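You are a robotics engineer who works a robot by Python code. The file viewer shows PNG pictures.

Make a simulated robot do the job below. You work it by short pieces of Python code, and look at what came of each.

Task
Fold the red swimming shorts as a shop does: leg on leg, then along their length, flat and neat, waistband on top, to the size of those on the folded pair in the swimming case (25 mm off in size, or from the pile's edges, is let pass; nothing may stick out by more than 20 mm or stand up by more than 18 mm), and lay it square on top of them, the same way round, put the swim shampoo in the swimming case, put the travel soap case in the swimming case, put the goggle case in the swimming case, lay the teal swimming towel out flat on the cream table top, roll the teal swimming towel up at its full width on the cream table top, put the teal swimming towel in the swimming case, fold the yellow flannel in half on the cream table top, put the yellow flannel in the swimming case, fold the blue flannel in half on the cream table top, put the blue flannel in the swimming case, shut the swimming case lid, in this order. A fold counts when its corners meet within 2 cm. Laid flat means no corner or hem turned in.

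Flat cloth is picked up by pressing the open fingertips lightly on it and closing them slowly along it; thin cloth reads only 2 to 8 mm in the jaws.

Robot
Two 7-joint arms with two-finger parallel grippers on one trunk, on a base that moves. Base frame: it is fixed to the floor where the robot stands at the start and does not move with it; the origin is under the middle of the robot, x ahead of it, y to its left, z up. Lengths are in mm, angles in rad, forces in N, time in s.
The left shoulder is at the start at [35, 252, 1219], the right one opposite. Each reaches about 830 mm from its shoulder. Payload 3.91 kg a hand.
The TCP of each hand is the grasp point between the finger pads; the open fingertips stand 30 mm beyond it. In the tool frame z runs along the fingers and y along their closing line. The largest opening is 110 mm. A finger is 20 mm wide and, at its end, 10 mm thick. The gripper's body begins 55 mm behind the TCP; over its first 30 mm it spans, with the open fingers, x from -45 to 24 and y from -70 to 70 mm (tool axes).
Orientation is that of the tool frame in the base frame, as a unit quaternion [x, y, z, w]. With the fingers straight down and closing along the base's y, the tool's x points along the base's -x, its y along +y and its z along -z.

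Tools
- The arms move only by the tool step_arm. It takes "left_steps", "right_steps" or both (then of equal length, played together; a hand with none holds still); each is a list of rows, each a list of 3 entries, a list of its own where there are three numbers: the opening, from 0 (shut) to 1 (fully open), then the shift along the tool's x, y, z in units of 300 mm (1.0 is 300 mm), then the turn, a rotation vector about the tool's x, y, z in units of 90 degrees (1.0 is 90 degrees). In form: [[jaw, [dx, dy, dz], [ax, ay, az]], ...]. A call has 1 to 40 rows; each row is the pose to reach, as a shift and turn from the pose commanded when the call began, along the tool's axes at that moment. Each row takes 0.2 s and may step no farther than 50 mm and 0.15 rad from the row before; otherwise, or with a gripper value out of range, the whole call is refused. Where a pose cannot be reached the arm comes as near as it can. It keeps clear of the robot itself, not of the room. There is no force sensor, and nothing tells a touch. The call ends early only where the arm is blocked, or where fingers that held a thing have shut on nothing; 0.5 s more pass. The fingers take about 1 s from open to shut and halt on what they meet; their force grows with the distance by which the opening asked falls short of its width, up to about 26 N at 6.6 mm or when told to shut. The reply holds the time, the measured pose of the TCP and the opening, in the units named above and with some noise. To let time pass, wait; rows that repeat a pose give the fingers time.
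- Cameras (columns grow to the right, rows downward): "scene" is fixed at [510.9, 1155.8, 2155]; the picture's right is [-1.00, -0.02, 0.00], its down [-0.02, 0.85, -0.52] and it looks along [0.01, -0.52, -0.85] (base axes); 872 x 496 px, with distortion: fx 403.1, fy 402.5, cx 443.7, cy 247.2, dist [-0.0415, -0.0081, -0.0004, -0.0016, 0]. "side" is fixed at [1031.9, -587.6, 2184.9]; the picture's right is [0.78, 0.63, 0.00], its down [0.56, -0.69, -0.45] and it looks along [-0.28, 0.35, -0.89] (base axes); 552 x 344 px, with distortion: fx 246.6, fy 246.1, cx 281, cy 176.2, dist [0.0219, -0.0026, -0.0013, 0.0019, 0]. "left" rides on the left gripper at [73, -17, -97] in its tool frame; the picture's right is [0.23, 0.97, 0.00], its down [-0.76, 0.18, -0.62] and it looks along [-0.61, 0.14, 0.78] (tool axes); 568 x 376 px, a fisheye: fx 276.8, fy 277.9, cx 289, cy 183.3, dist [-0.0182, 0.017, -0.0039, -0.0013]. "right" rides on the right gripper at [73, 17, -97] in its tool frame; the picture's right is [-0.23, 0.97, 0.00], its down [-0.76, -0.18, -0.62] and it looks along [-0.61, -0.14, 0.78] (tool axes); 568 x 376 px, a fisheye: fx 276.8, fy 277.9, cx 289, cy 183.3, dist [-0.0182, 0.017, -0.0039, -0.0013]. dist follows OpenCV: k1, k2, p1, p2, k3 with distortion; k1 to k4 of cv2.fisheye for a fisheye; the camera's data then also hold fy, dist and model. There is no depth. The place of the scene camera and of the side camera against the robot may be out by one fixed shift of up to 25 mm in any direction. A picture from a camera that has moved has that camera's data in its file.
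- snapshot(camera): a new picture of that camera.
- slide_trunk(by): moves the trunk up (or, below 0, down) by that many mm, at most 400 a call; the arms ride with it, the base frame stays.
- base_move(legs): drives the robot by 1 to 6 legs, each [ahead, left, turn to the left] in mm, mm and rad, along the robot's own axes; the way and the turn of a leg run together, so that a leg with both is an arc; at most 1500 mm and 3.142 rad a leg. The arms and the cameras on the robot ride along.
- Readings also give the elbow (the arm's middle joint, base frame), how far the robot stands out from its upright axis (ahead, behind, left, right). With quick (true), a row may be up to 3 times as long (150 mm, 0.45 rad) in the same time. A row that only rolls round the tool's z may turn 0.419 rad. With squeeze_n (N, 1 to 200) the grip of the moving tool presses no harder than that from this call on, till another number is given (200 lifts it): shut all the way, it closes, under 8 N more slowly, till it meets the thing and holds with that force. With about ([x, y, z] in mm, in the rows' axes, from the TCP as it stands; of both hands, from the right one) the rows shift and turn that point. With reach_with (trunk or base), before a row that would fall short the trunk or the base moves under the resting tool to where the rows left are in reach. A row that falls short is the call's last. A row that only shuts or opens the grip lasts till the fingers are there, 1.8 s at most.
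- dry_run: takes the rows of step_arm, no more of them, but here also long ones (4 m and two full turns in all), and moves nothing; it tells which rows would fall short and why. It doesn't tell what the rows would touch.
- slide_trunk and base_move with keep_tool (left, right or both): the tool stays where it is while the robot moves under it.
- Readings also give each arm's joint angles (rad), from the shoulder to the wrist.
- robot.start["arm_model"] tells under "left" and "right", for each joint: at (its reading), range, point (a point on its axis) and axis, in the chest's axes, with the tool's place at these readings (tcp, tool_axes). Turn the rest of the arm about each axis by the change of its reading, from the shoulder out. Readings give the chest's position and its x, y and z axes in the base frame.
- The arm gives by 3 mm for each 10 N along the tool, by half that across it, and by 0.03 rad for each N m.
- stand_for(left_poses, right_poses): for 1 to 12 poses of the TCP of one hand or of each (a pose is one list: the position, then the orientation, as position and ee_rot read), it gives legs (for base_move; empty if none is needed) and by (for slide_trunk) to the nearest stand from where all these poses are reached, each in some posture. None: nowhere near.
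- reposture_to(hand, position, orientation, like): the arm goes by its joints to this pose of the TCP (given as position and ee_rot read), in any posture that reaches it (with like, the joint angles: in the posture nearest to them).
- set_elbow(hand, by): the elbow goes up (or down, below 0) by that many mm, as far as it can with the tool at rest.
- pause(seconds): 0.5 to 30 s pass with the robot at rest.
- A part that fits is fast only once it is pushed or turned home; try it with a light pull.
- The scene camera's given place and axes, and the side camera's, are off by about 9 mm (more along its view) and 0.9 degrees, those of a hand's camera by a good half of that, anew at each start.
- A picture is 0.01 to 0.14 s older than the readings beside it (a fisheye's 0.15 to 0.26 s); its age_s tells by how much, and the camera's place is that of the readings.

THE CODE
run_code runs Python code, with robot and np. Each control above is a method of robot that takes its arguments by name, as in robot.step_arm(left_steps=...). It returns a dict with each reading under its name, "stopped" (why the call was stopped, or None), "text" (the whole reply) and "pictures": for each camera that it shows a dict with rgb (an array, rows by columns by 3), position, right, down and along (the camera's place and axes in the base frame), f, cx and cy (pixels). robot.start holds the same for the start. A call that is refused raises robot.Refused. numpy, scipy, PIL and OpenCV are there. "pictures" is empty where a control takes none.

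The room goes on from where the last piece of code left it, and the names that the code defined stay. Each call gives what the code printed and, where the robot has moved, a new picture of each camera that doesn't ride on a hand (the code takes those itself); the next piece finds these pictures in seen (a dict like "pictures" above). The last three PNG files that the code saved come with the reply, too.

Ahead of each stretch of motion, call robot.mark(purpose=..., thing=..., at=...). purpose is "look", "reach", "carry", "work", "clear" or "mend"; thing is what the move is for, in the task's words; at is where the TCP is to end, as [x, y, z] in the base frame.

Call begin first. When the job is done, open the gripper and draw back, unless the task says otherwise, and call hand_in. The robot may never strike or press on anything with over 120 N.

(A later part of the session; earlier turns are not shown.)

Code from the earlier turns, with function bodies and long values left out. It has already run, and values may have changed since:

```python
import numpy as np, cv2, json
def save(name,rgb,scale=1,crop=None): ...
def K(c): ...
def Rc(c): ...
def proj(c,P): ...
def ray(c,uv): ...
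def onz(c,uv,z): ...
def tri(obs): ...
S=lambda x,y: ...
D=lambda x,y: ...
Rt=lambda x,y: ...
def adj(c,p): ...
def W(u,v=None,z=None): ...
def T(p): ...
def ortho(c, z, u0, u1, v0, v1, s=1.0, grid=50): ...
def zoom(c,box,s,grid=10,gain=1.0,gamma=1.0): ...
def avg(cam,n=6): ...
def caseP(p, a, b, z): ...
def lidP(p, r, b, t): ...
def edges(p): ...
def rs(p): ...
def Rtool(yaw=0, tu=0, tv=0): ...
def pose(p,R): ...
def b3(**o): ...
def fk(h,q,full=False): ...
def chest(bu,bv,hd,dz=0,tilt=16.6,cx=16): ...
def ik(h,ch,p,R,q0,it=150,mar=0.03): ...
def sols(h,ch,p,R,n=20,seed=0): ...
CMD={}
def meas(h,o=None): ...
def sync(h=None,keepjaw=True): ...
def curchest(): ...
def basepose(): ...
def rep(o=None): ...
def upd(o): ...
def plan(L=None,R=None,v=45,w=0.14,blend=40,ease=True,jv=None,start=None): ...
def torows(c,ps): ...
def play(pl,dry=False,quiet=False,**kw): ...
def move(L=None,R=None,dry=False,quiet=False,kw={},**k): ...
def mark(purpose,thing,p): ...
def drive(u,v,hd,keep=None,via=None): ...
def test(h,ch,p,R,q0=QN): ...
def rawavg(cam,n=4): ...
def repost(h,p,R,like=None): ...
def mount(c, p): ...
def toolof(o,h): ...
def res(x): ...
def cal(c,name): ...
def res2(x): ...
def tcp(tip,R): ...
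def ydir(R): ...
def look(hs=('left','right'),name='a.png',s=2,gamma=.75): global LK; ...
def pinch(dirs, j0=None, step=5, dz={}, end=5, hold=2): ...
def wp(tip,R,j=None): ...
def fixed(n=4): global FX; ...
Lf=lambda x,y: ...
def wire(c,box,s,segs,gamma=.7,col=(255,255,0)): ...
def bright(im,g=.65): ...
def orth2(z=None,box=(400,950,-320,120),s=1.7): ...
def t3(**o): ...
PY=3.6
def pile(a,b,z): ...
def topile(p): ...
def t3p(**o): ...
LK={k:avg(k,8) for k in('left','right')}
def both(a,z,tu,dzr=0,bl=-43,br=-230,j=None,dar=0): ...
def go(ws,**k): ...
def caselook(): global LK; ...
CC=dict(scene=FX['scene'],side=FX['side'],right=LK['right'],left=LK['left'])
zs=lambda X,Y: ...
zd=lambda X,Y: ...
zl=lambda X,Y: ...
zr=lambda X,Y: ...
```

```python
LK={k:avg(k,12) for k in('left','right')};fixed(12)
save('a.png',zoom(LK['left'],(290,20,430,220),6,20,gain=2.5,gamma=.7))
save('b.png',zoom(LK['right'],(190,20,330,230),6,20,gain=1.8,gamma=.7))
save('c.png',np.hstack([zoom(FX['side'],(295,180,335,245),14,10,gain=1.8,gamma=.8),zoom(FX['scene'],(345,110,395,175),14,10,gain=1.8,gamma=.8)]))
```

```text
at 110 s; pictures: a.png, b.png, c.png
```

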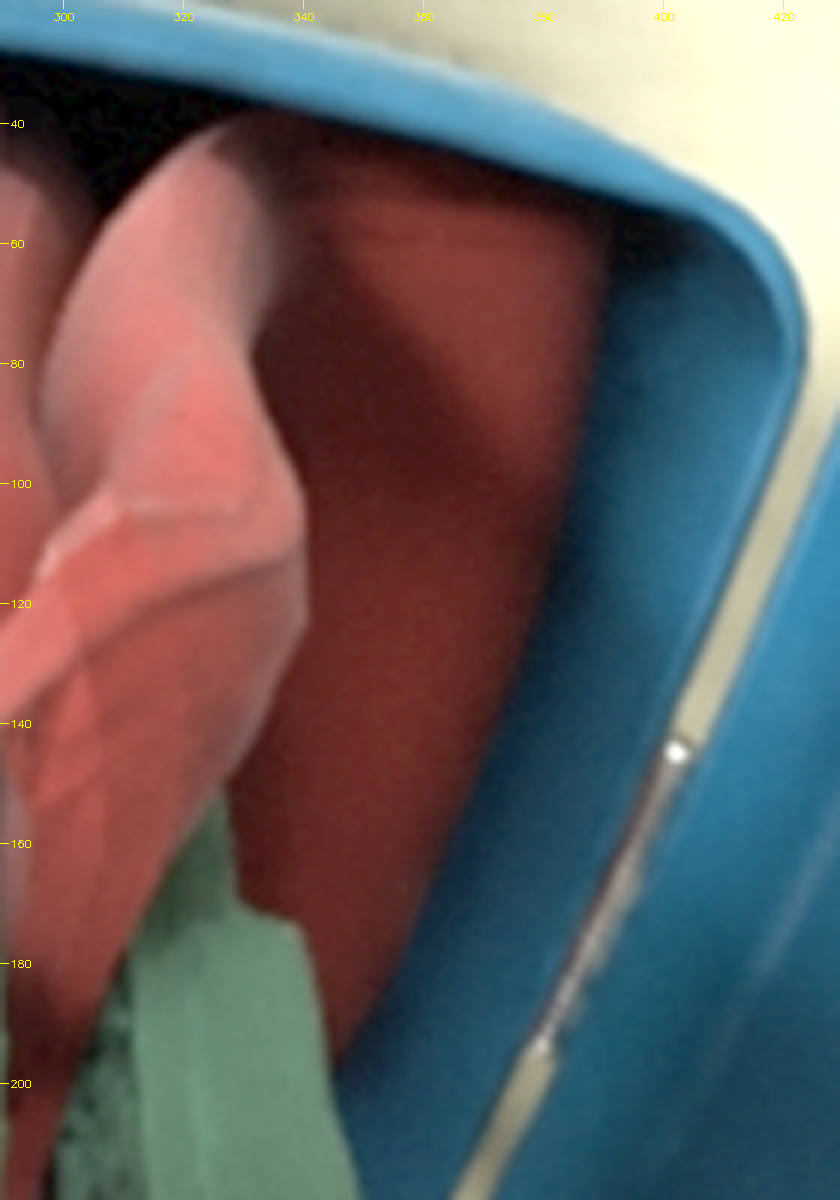

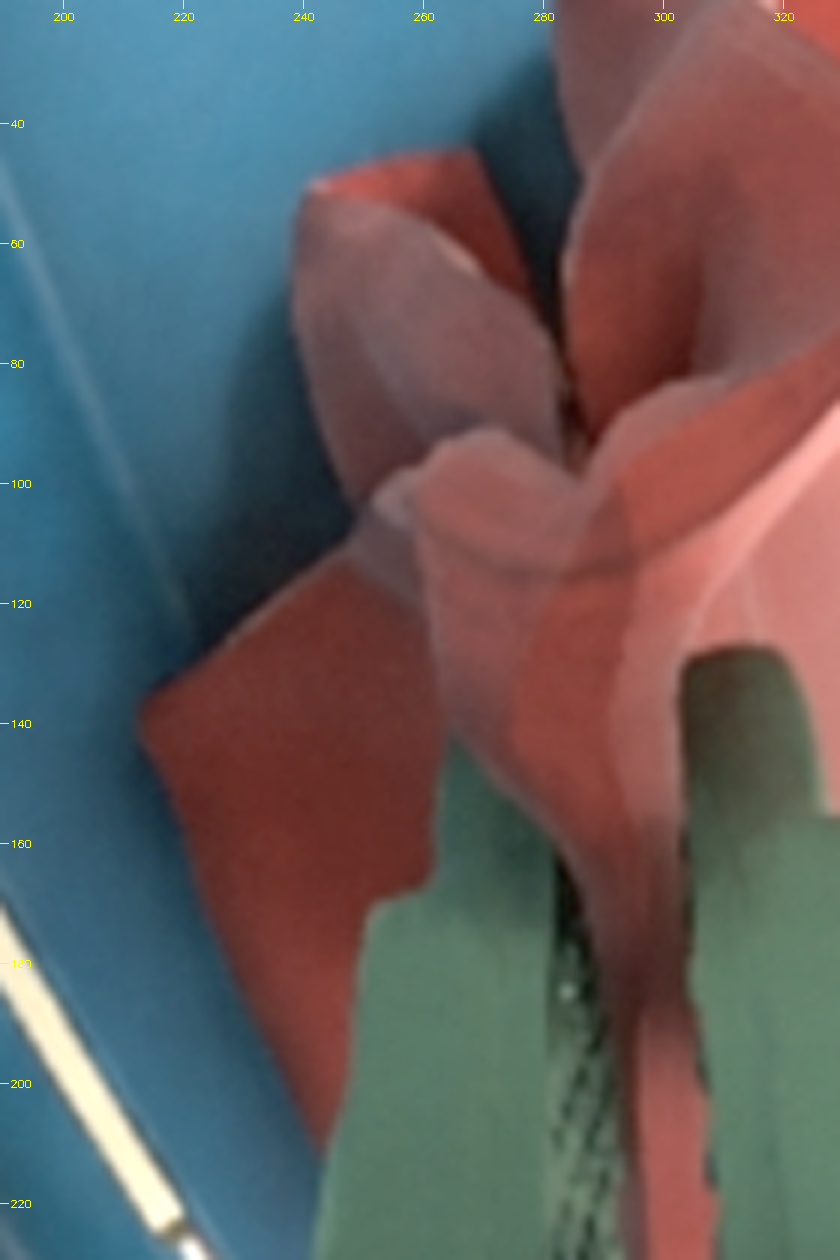

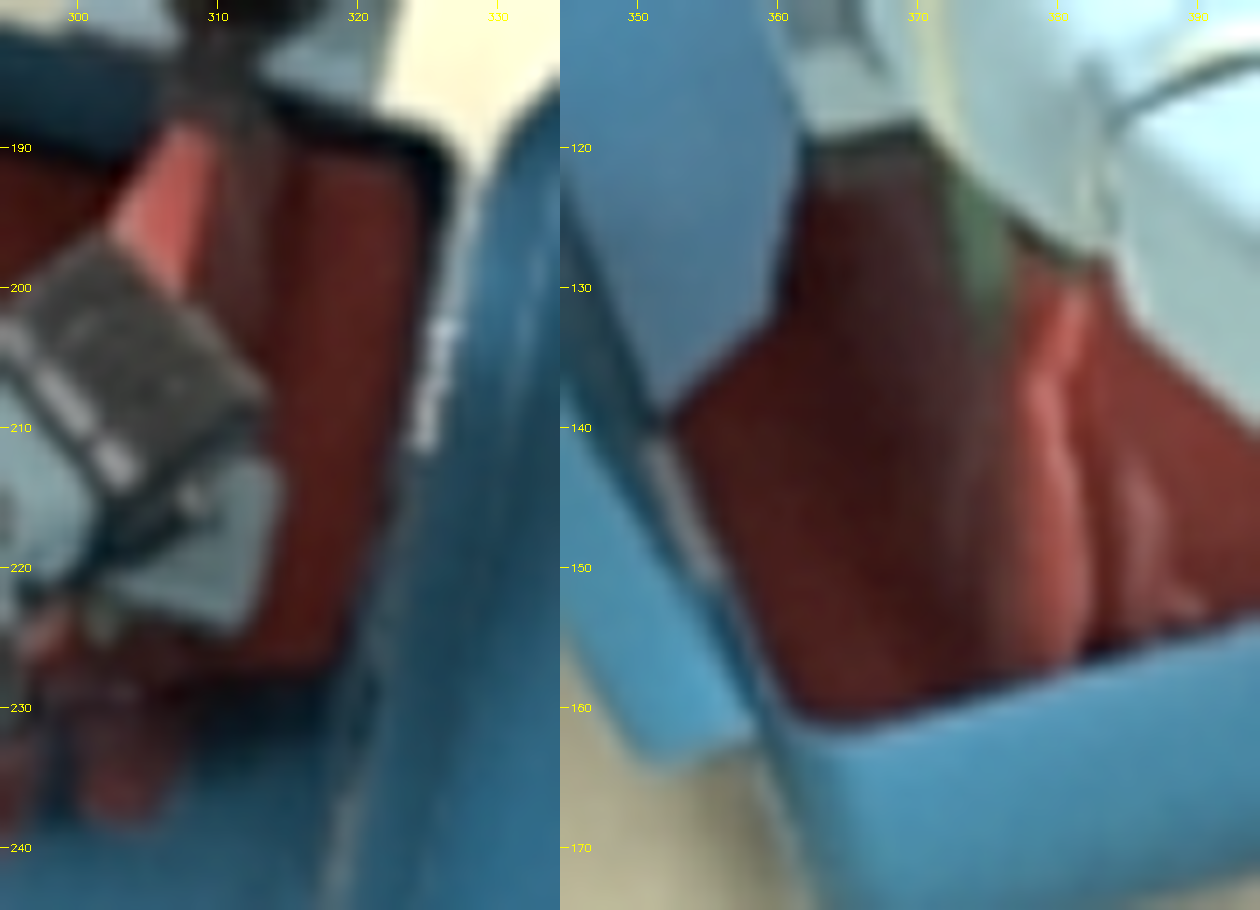

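```python
ws=[both(-96,981,2,-10),both(-140,952,6,-7),both(-176,915,10,-3),both(-198,884,13,0),both(-205,874,14,0)]
pl={'left':[(w[0][0],w[0][1],0) for w in ws],'right':[(w[1][0],w[1][1],0) for w in ws]}
for h in pl:
    ps=[CMD[h][0]]+[r[0] for r in pl[h]];print(np.linalg.norm(np.diff(ps,axis=0),axis=1))
o=play(pl,dry=True)
if 'every row' in o['text']:
    play(pl,quick=True);caselook()
```

```text
[47.48 54.53 53.29 39.17 12.6 ]
[46.89 52.99 50.57 36.82 12.6 ]
DRY 5 rows: every row is in reach
t 111.8 stopped: None base [ 258.2 -365.5   -7.7] chest z 1223.8
  left [ 577.1 -351.5  903.1] err [ 0.2 -0.7 -0. ] rot 0.2 jaw 7.7 q [ 1.64  0.36 -1.84  2.24  0.98 -1.56  0.58] elb [ 654.  -73. 1140.]
  right [ 589.9 -537.2  903.6] err [1.3 0.2 0.5] rot 0.1 jaw 8.3 q [ 1.61  0.67 -1.78  2.29  0.93 -1.43 -0.07] elb [ 504. -839. 1142.]
at 112 s; pictures: scene, side, a.png, b.png, c.png
```

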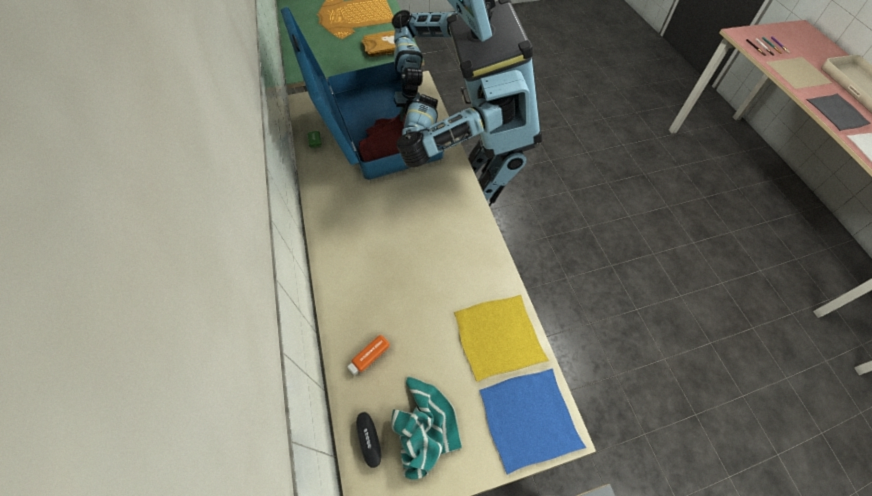

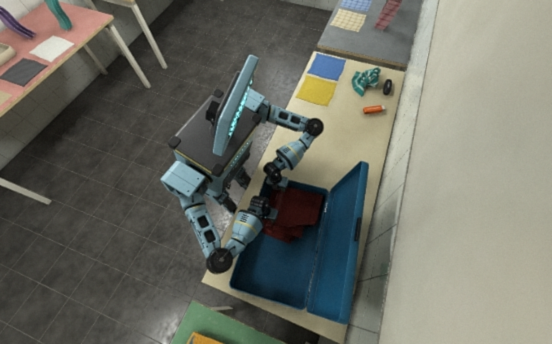

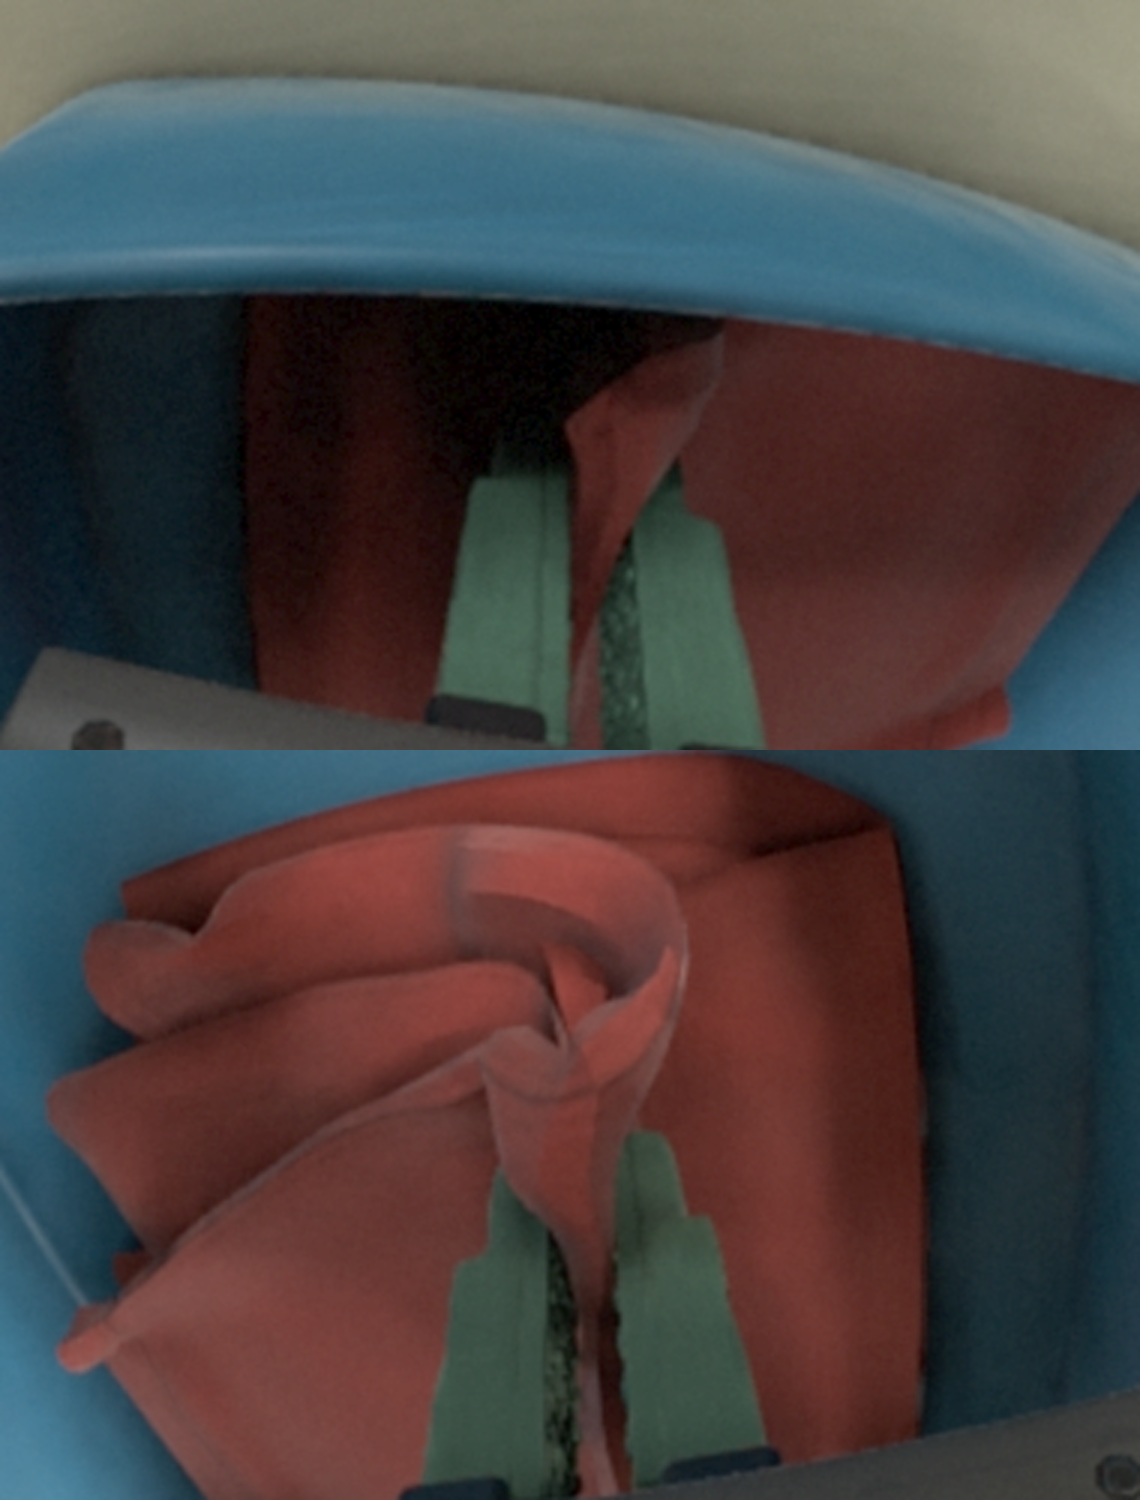

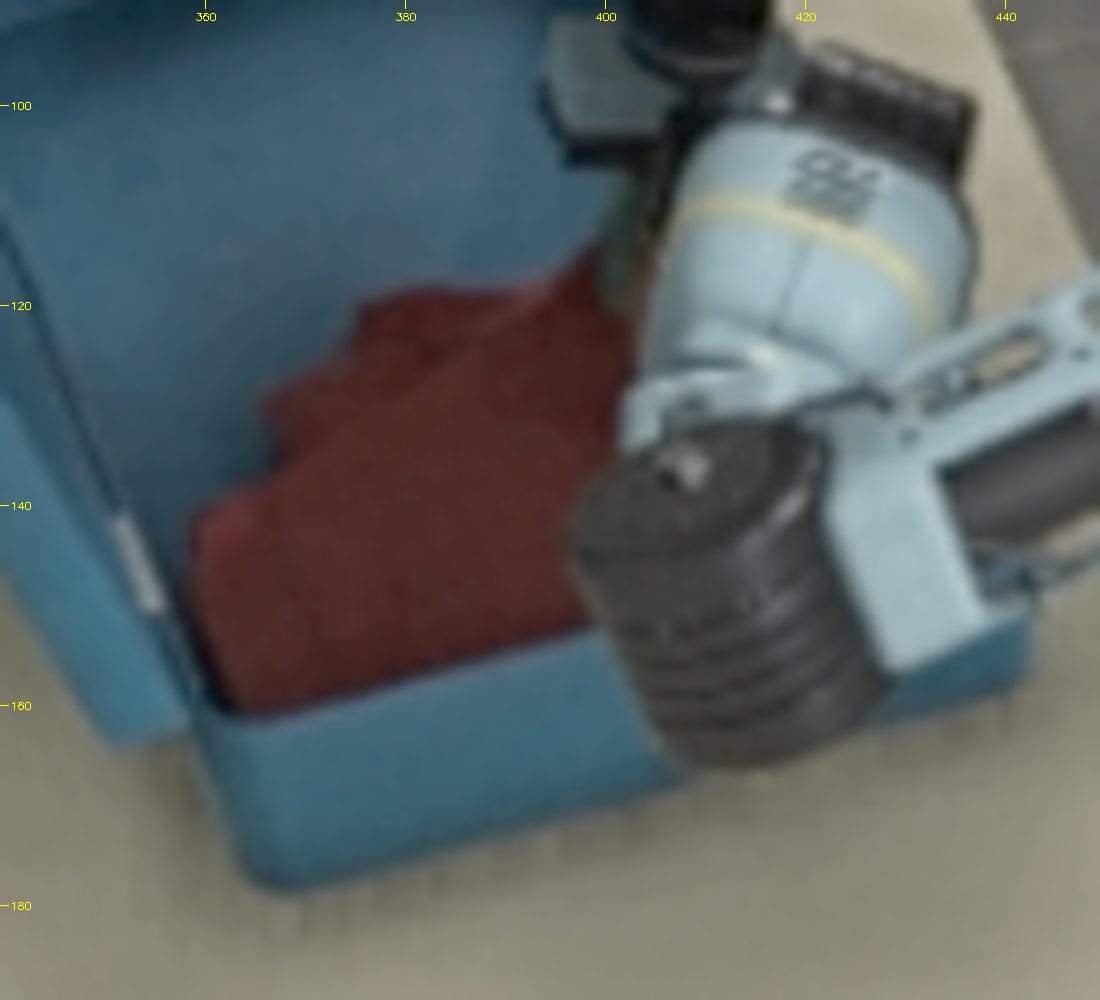

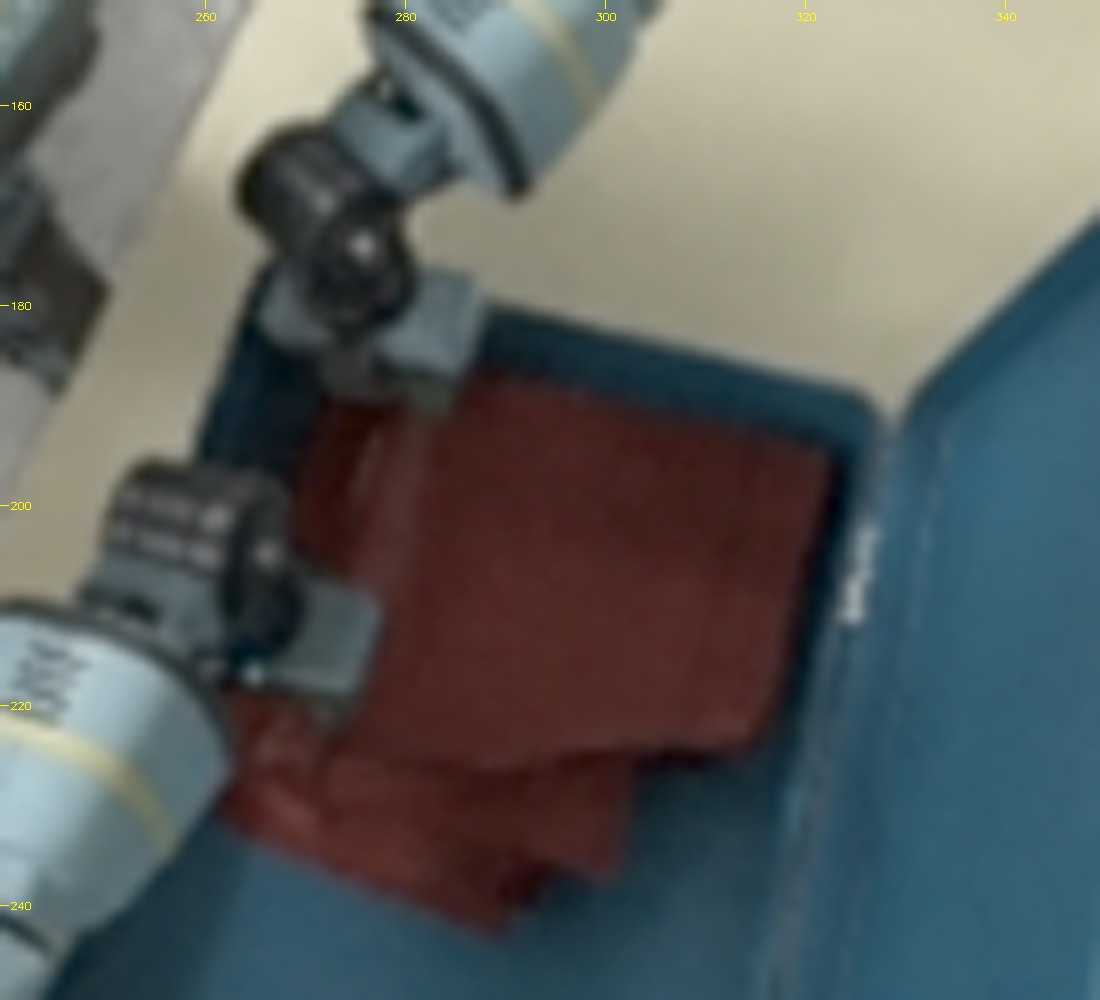

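```python
rep()
caselook()
```

```text
t 111.8 stopped: None base [ 258.2 -365.5   -7.7] chest z 1223.8
  left [ 577.1 -351.5  903.1] err [ 0.2 -0.7 -0. ] rot 0.2 jaw 7.7 q [ 1.64  0.36 -1.84  2.24  0.98 -1.56  0.58] elb [ 654.  -73. 1140.]
  right [ 589.9 -537.2  903.6] err [1.3 0.2 0.5] rot 0.1 jaw 8.3 q [ 1.61  0.67 -1.78  2.29  0.93 -1.43 -0.07] elb [ 504. -839. 1142.]
at 112 s; pictures: a.png, b.png, c.png
```

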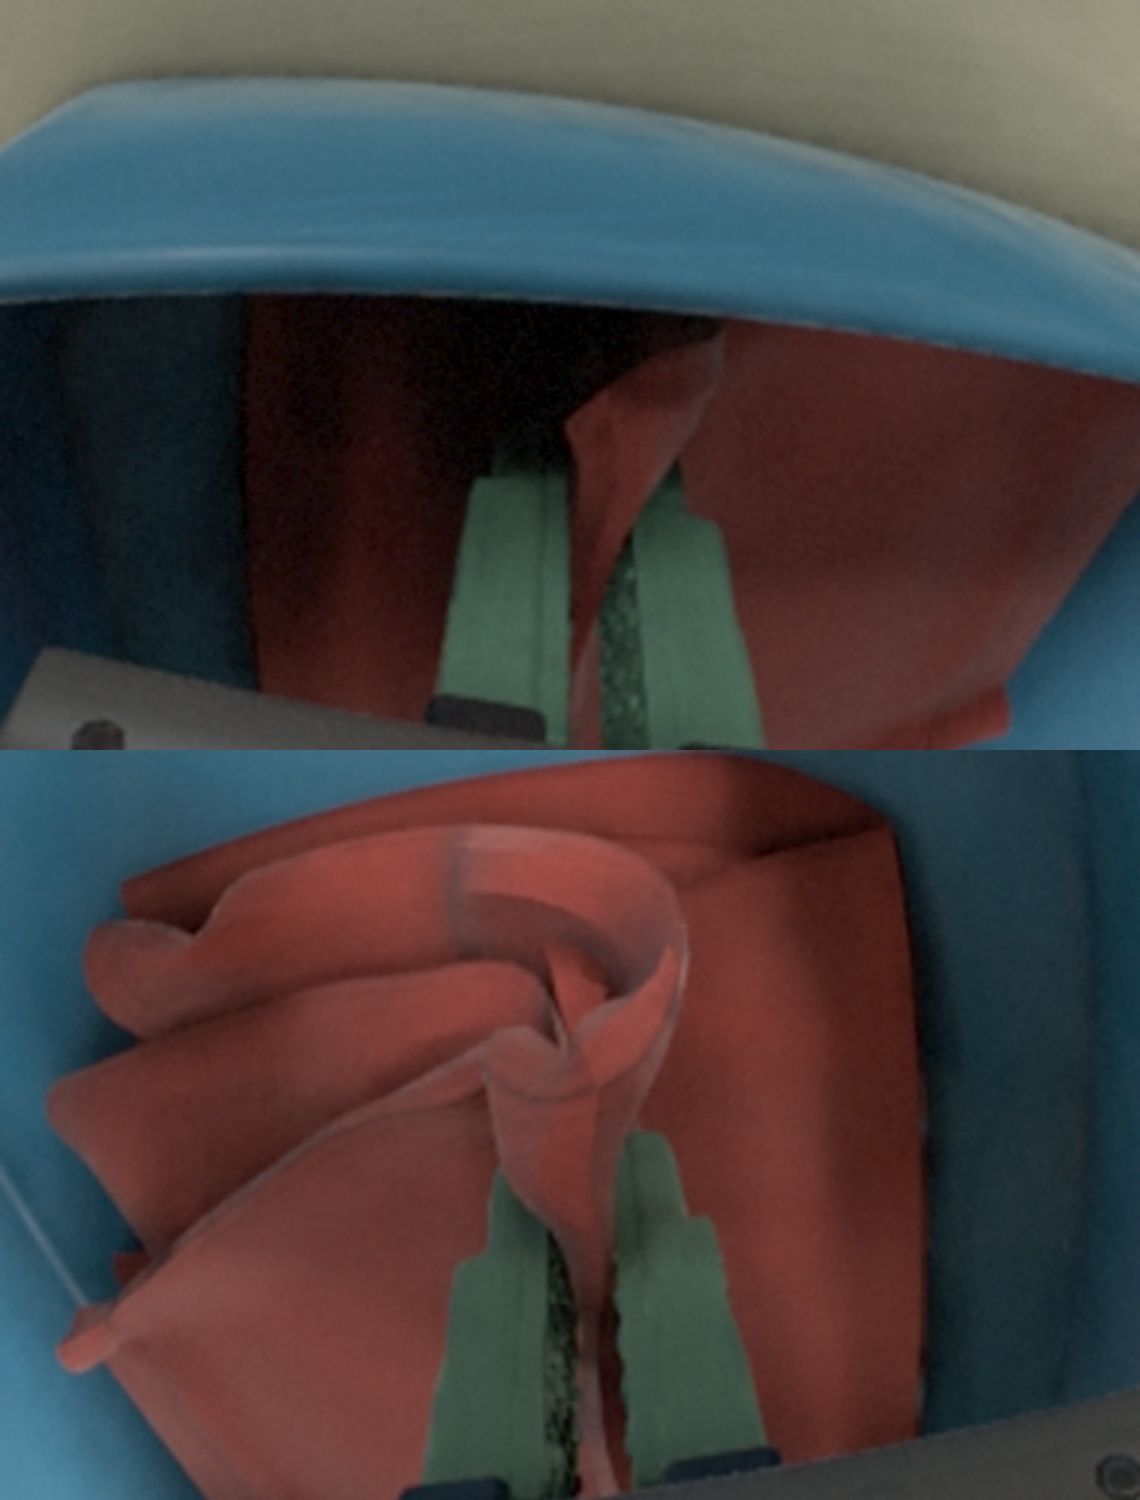

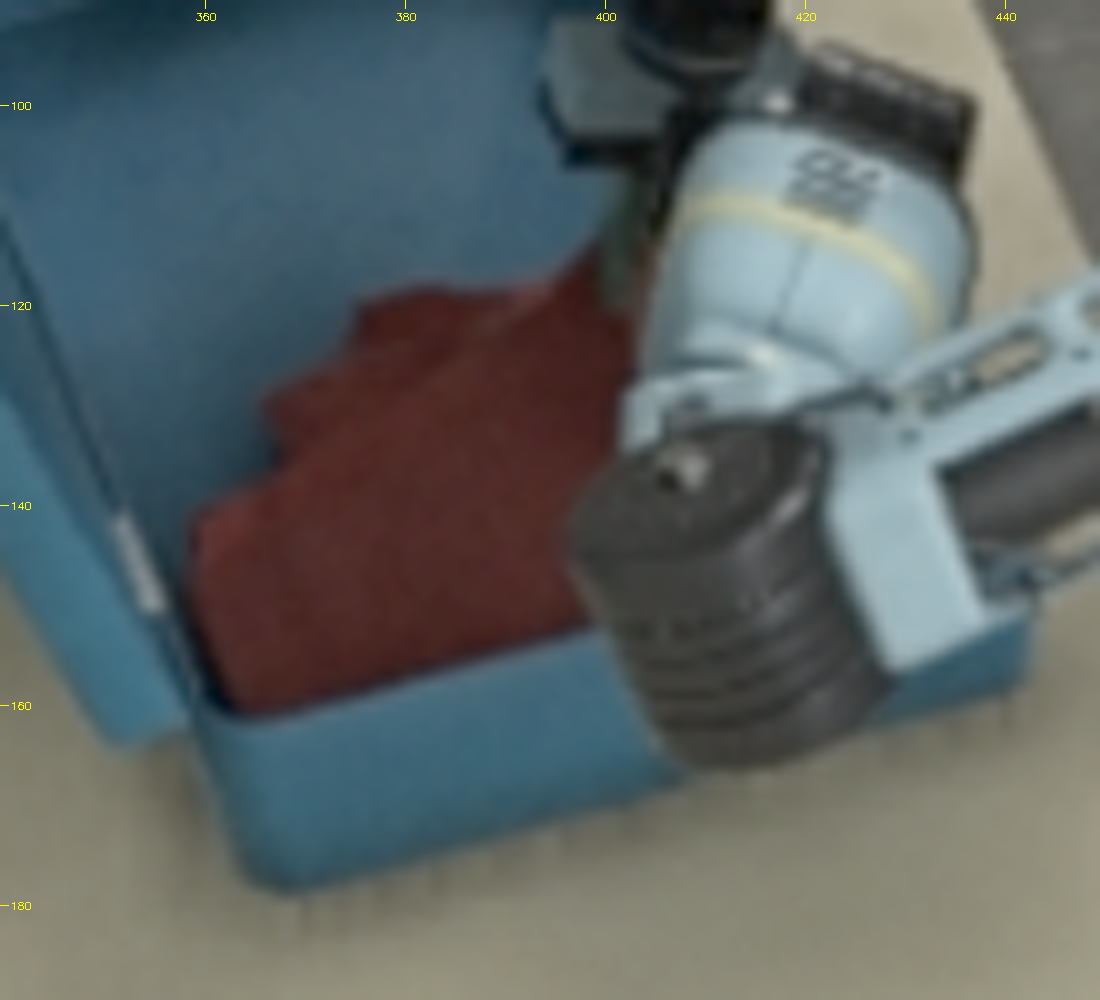

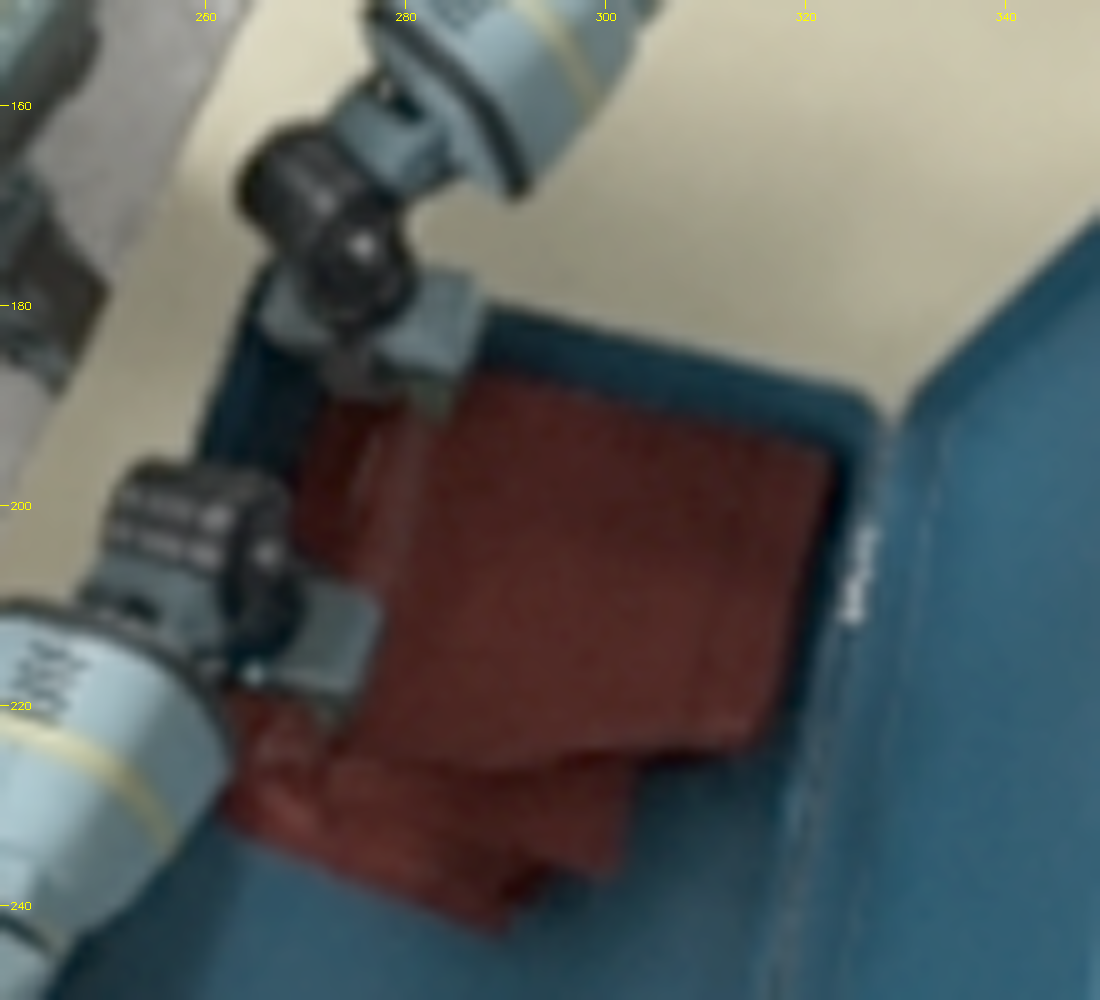

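```python
mark('carry','red swimming shorts',pile(-228,-136,902))
go([both(-229,872,10)],v=12)
rep()
caselook()
```

```text
DRY 3 rows: every row is in reach
t 112.9 stopped: None base [ 258.2 -365.5   -7.7] chest z 1223.8
  left [ 555.9 -353.2  901.1] err [ 1.  -0.9 -0.4] rot 0.1 jaw 7.7 q [ 1.62  0.35 -1.83  2.26  1.03 -1.55  0.6 ] elb [ 652.  -77. 1132.]
  right [ 568.3 -538.7  901.6] err [1.6 0.2 0.1] rot 0.3 jaw 8.4 q [ 1.6   0.68 -1.78  2.32  0.98 -1.44 -0.06] elb [ 501. -842. 1139.]
t 112.9 stopped: None base [ 258.2 -365.5   -7.7] chest z 1223.8
  left [ 555.9 -353.2  901.1] err [ 1.  -0.9 -0.4] rot 0.1 jaw 7.7 q [ 1.62  0.35 -1.83  2.26  1.03 -1.55  0.6 ] elb [ 652.  -77. 1132.]
  right [ 568.3 -538.7  901.6] err [1.6 0.2 0.1] rot 0.3 jaw 8.4 q [ 1.6   0.68 -1.78  2.32  0.98 -1.44 -0.06] elb [ 501. -842. 1139.]
at 113 s; pictures: scene, side, a.png, b.png, c.png
```

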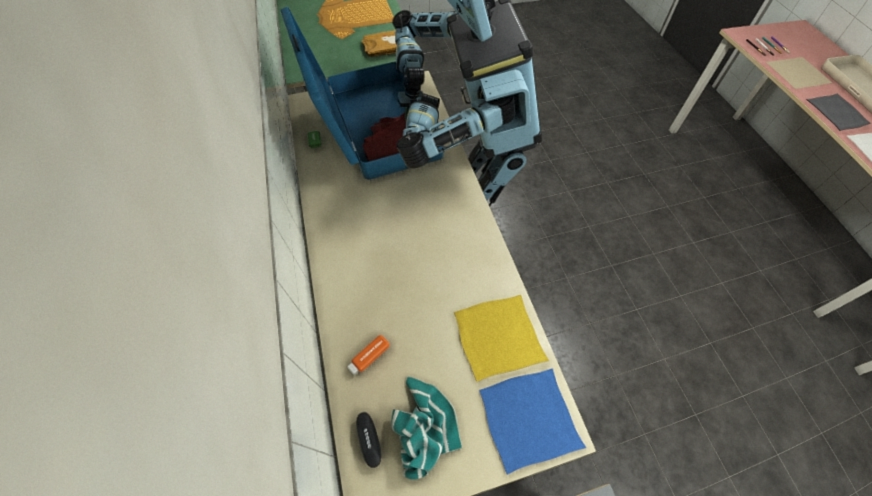

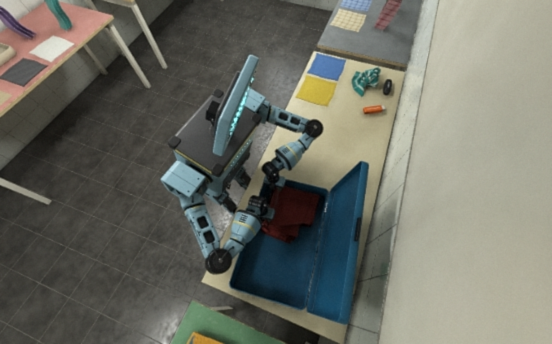

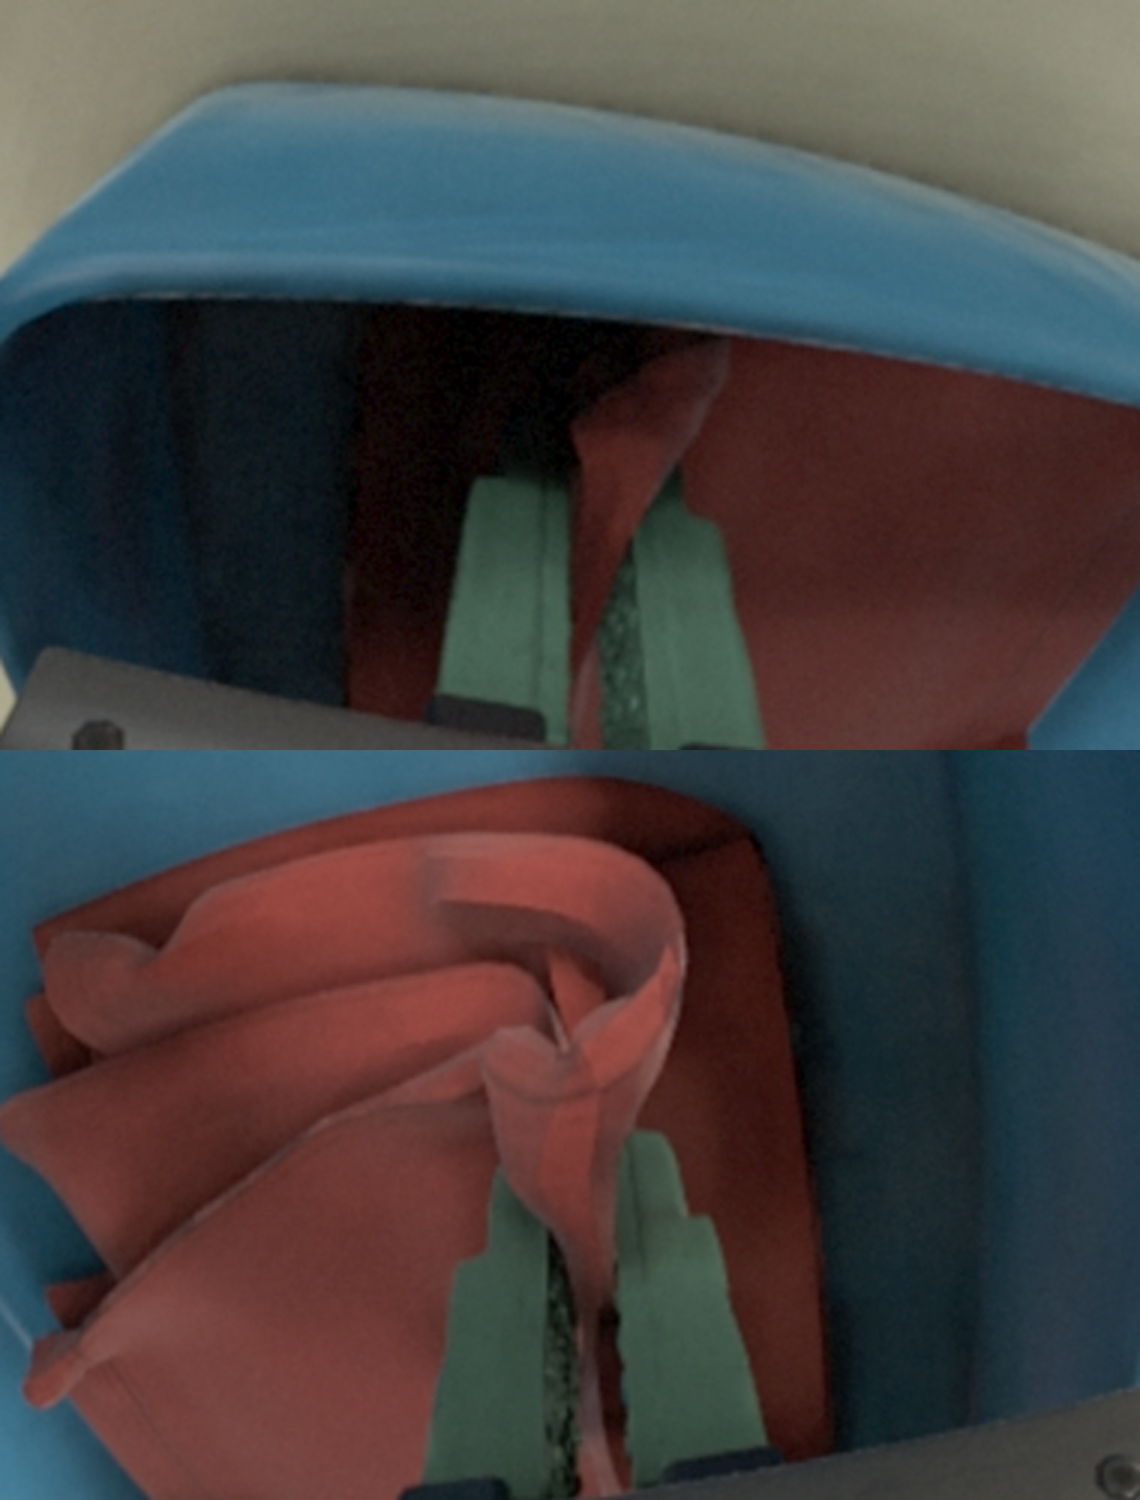

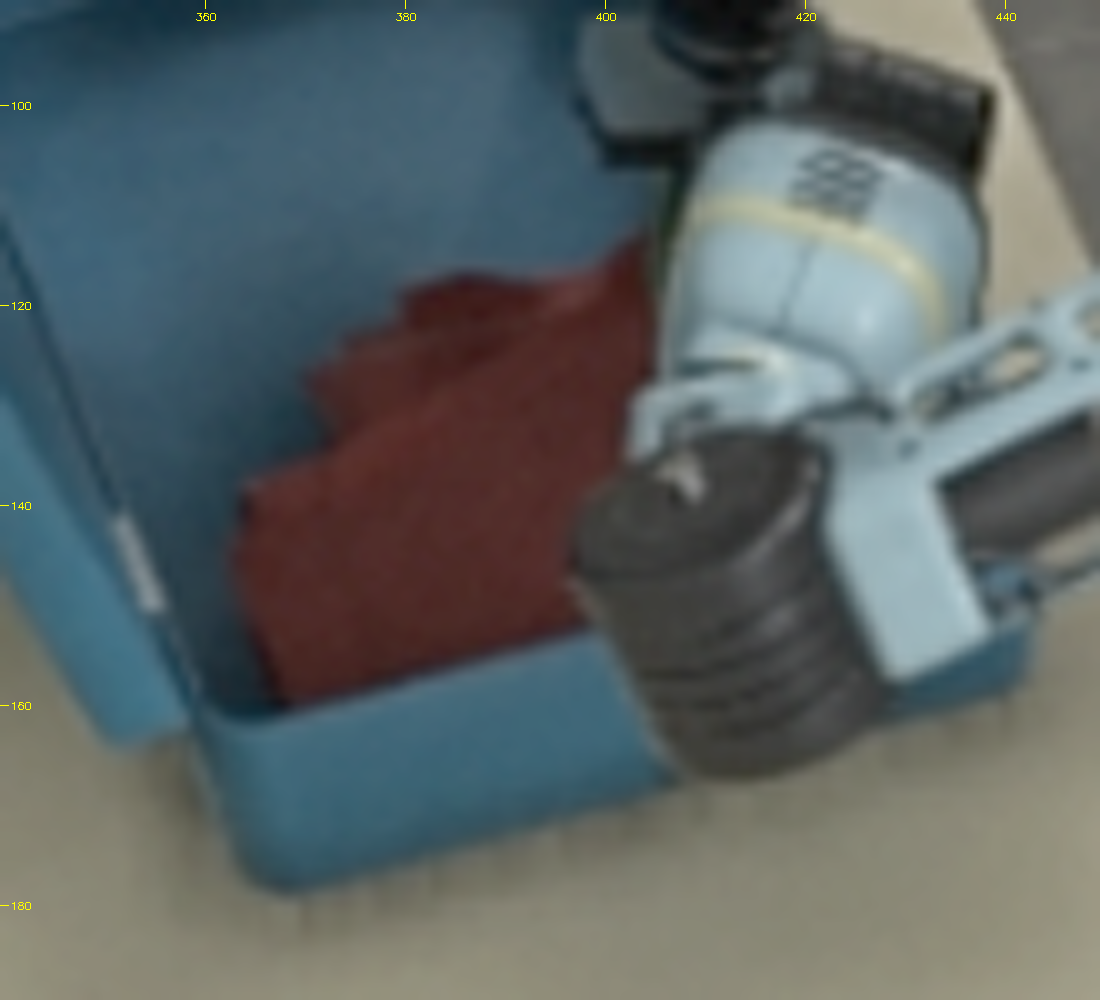

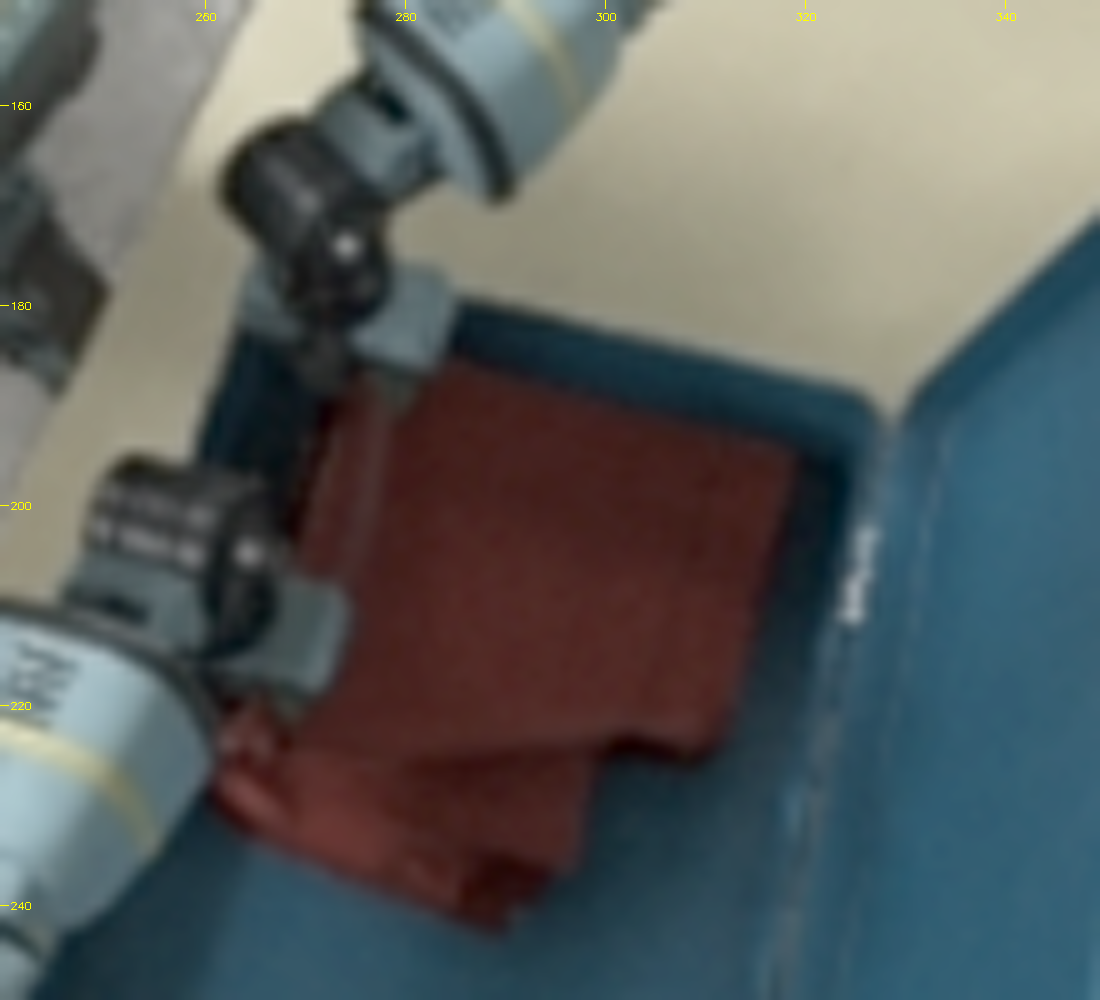

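```python
def portho(c,z,a0=-330,a1=70,b0=-380,b1=40,s=2.0,outline=True,gain=1.3,gamma=.7):
    As=a1-(np.arange(int((a1-a0)*s))+.5)/s; Bs=b1-(np.arange(int((b1-b0)*s))+.5)/s
    A,B=np.meshgrid(As,Bs,indexing='ij')
    o=pile(0,0,z);ea=pile(1,0,z)-o;eb=pile(0,1,z)-o
    P=W(o+A.ravel()[:,None]*ea+B.ravel()[:,None]*eb)
    uv=proj(c,P).astype(np.float32).reshape(A.shape+(2,))
    im=cv2.remap(c['rgb'],uv[...,0],uv[...,1],cv2.INTER_CUBIC).astype(np.float32)/255
    im=(np.clip(im*gain,0,1)**gamma*255).astype(np.uint8).copy()
    px=lambda a,b:(int((b1-b)*s),int((a1-a)*s))
    for a in range(-300,a1,50):
        cv2.line(im,px(a,b1),px(a,b1-6),(255,255,0),1);cv2.putText(im,str(a),(14,px(a,0)[1]+4),0,.4,(255,255,0),1)
    for b in range(-350,b1,50):
        cv2.line(im,px(a1,b),px(a1-6,b),(255,255,0),1);cv2.putText(im,str(b),(px(0,b)[0]-14,26),0,.4,(255,255,0),1)
    if outline:
        for a,b in [(0,-8),(0,-193),(-70,-311),(-268,-290),(-268,-8)]: cv2.drawMarker(im,px(a,b),(0,255,0),cv2.MARKER_CROSS,10,1)
    return im
save('b.png',np.hstack([portho(FX['scene'],838),portho(FX['side'],838)]))
save('c.png',np.hstack([portho(LK['left'],838),portho(LK['right'],838)]))
```

```text
at 113 s; pictures: b.png, c.png
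```

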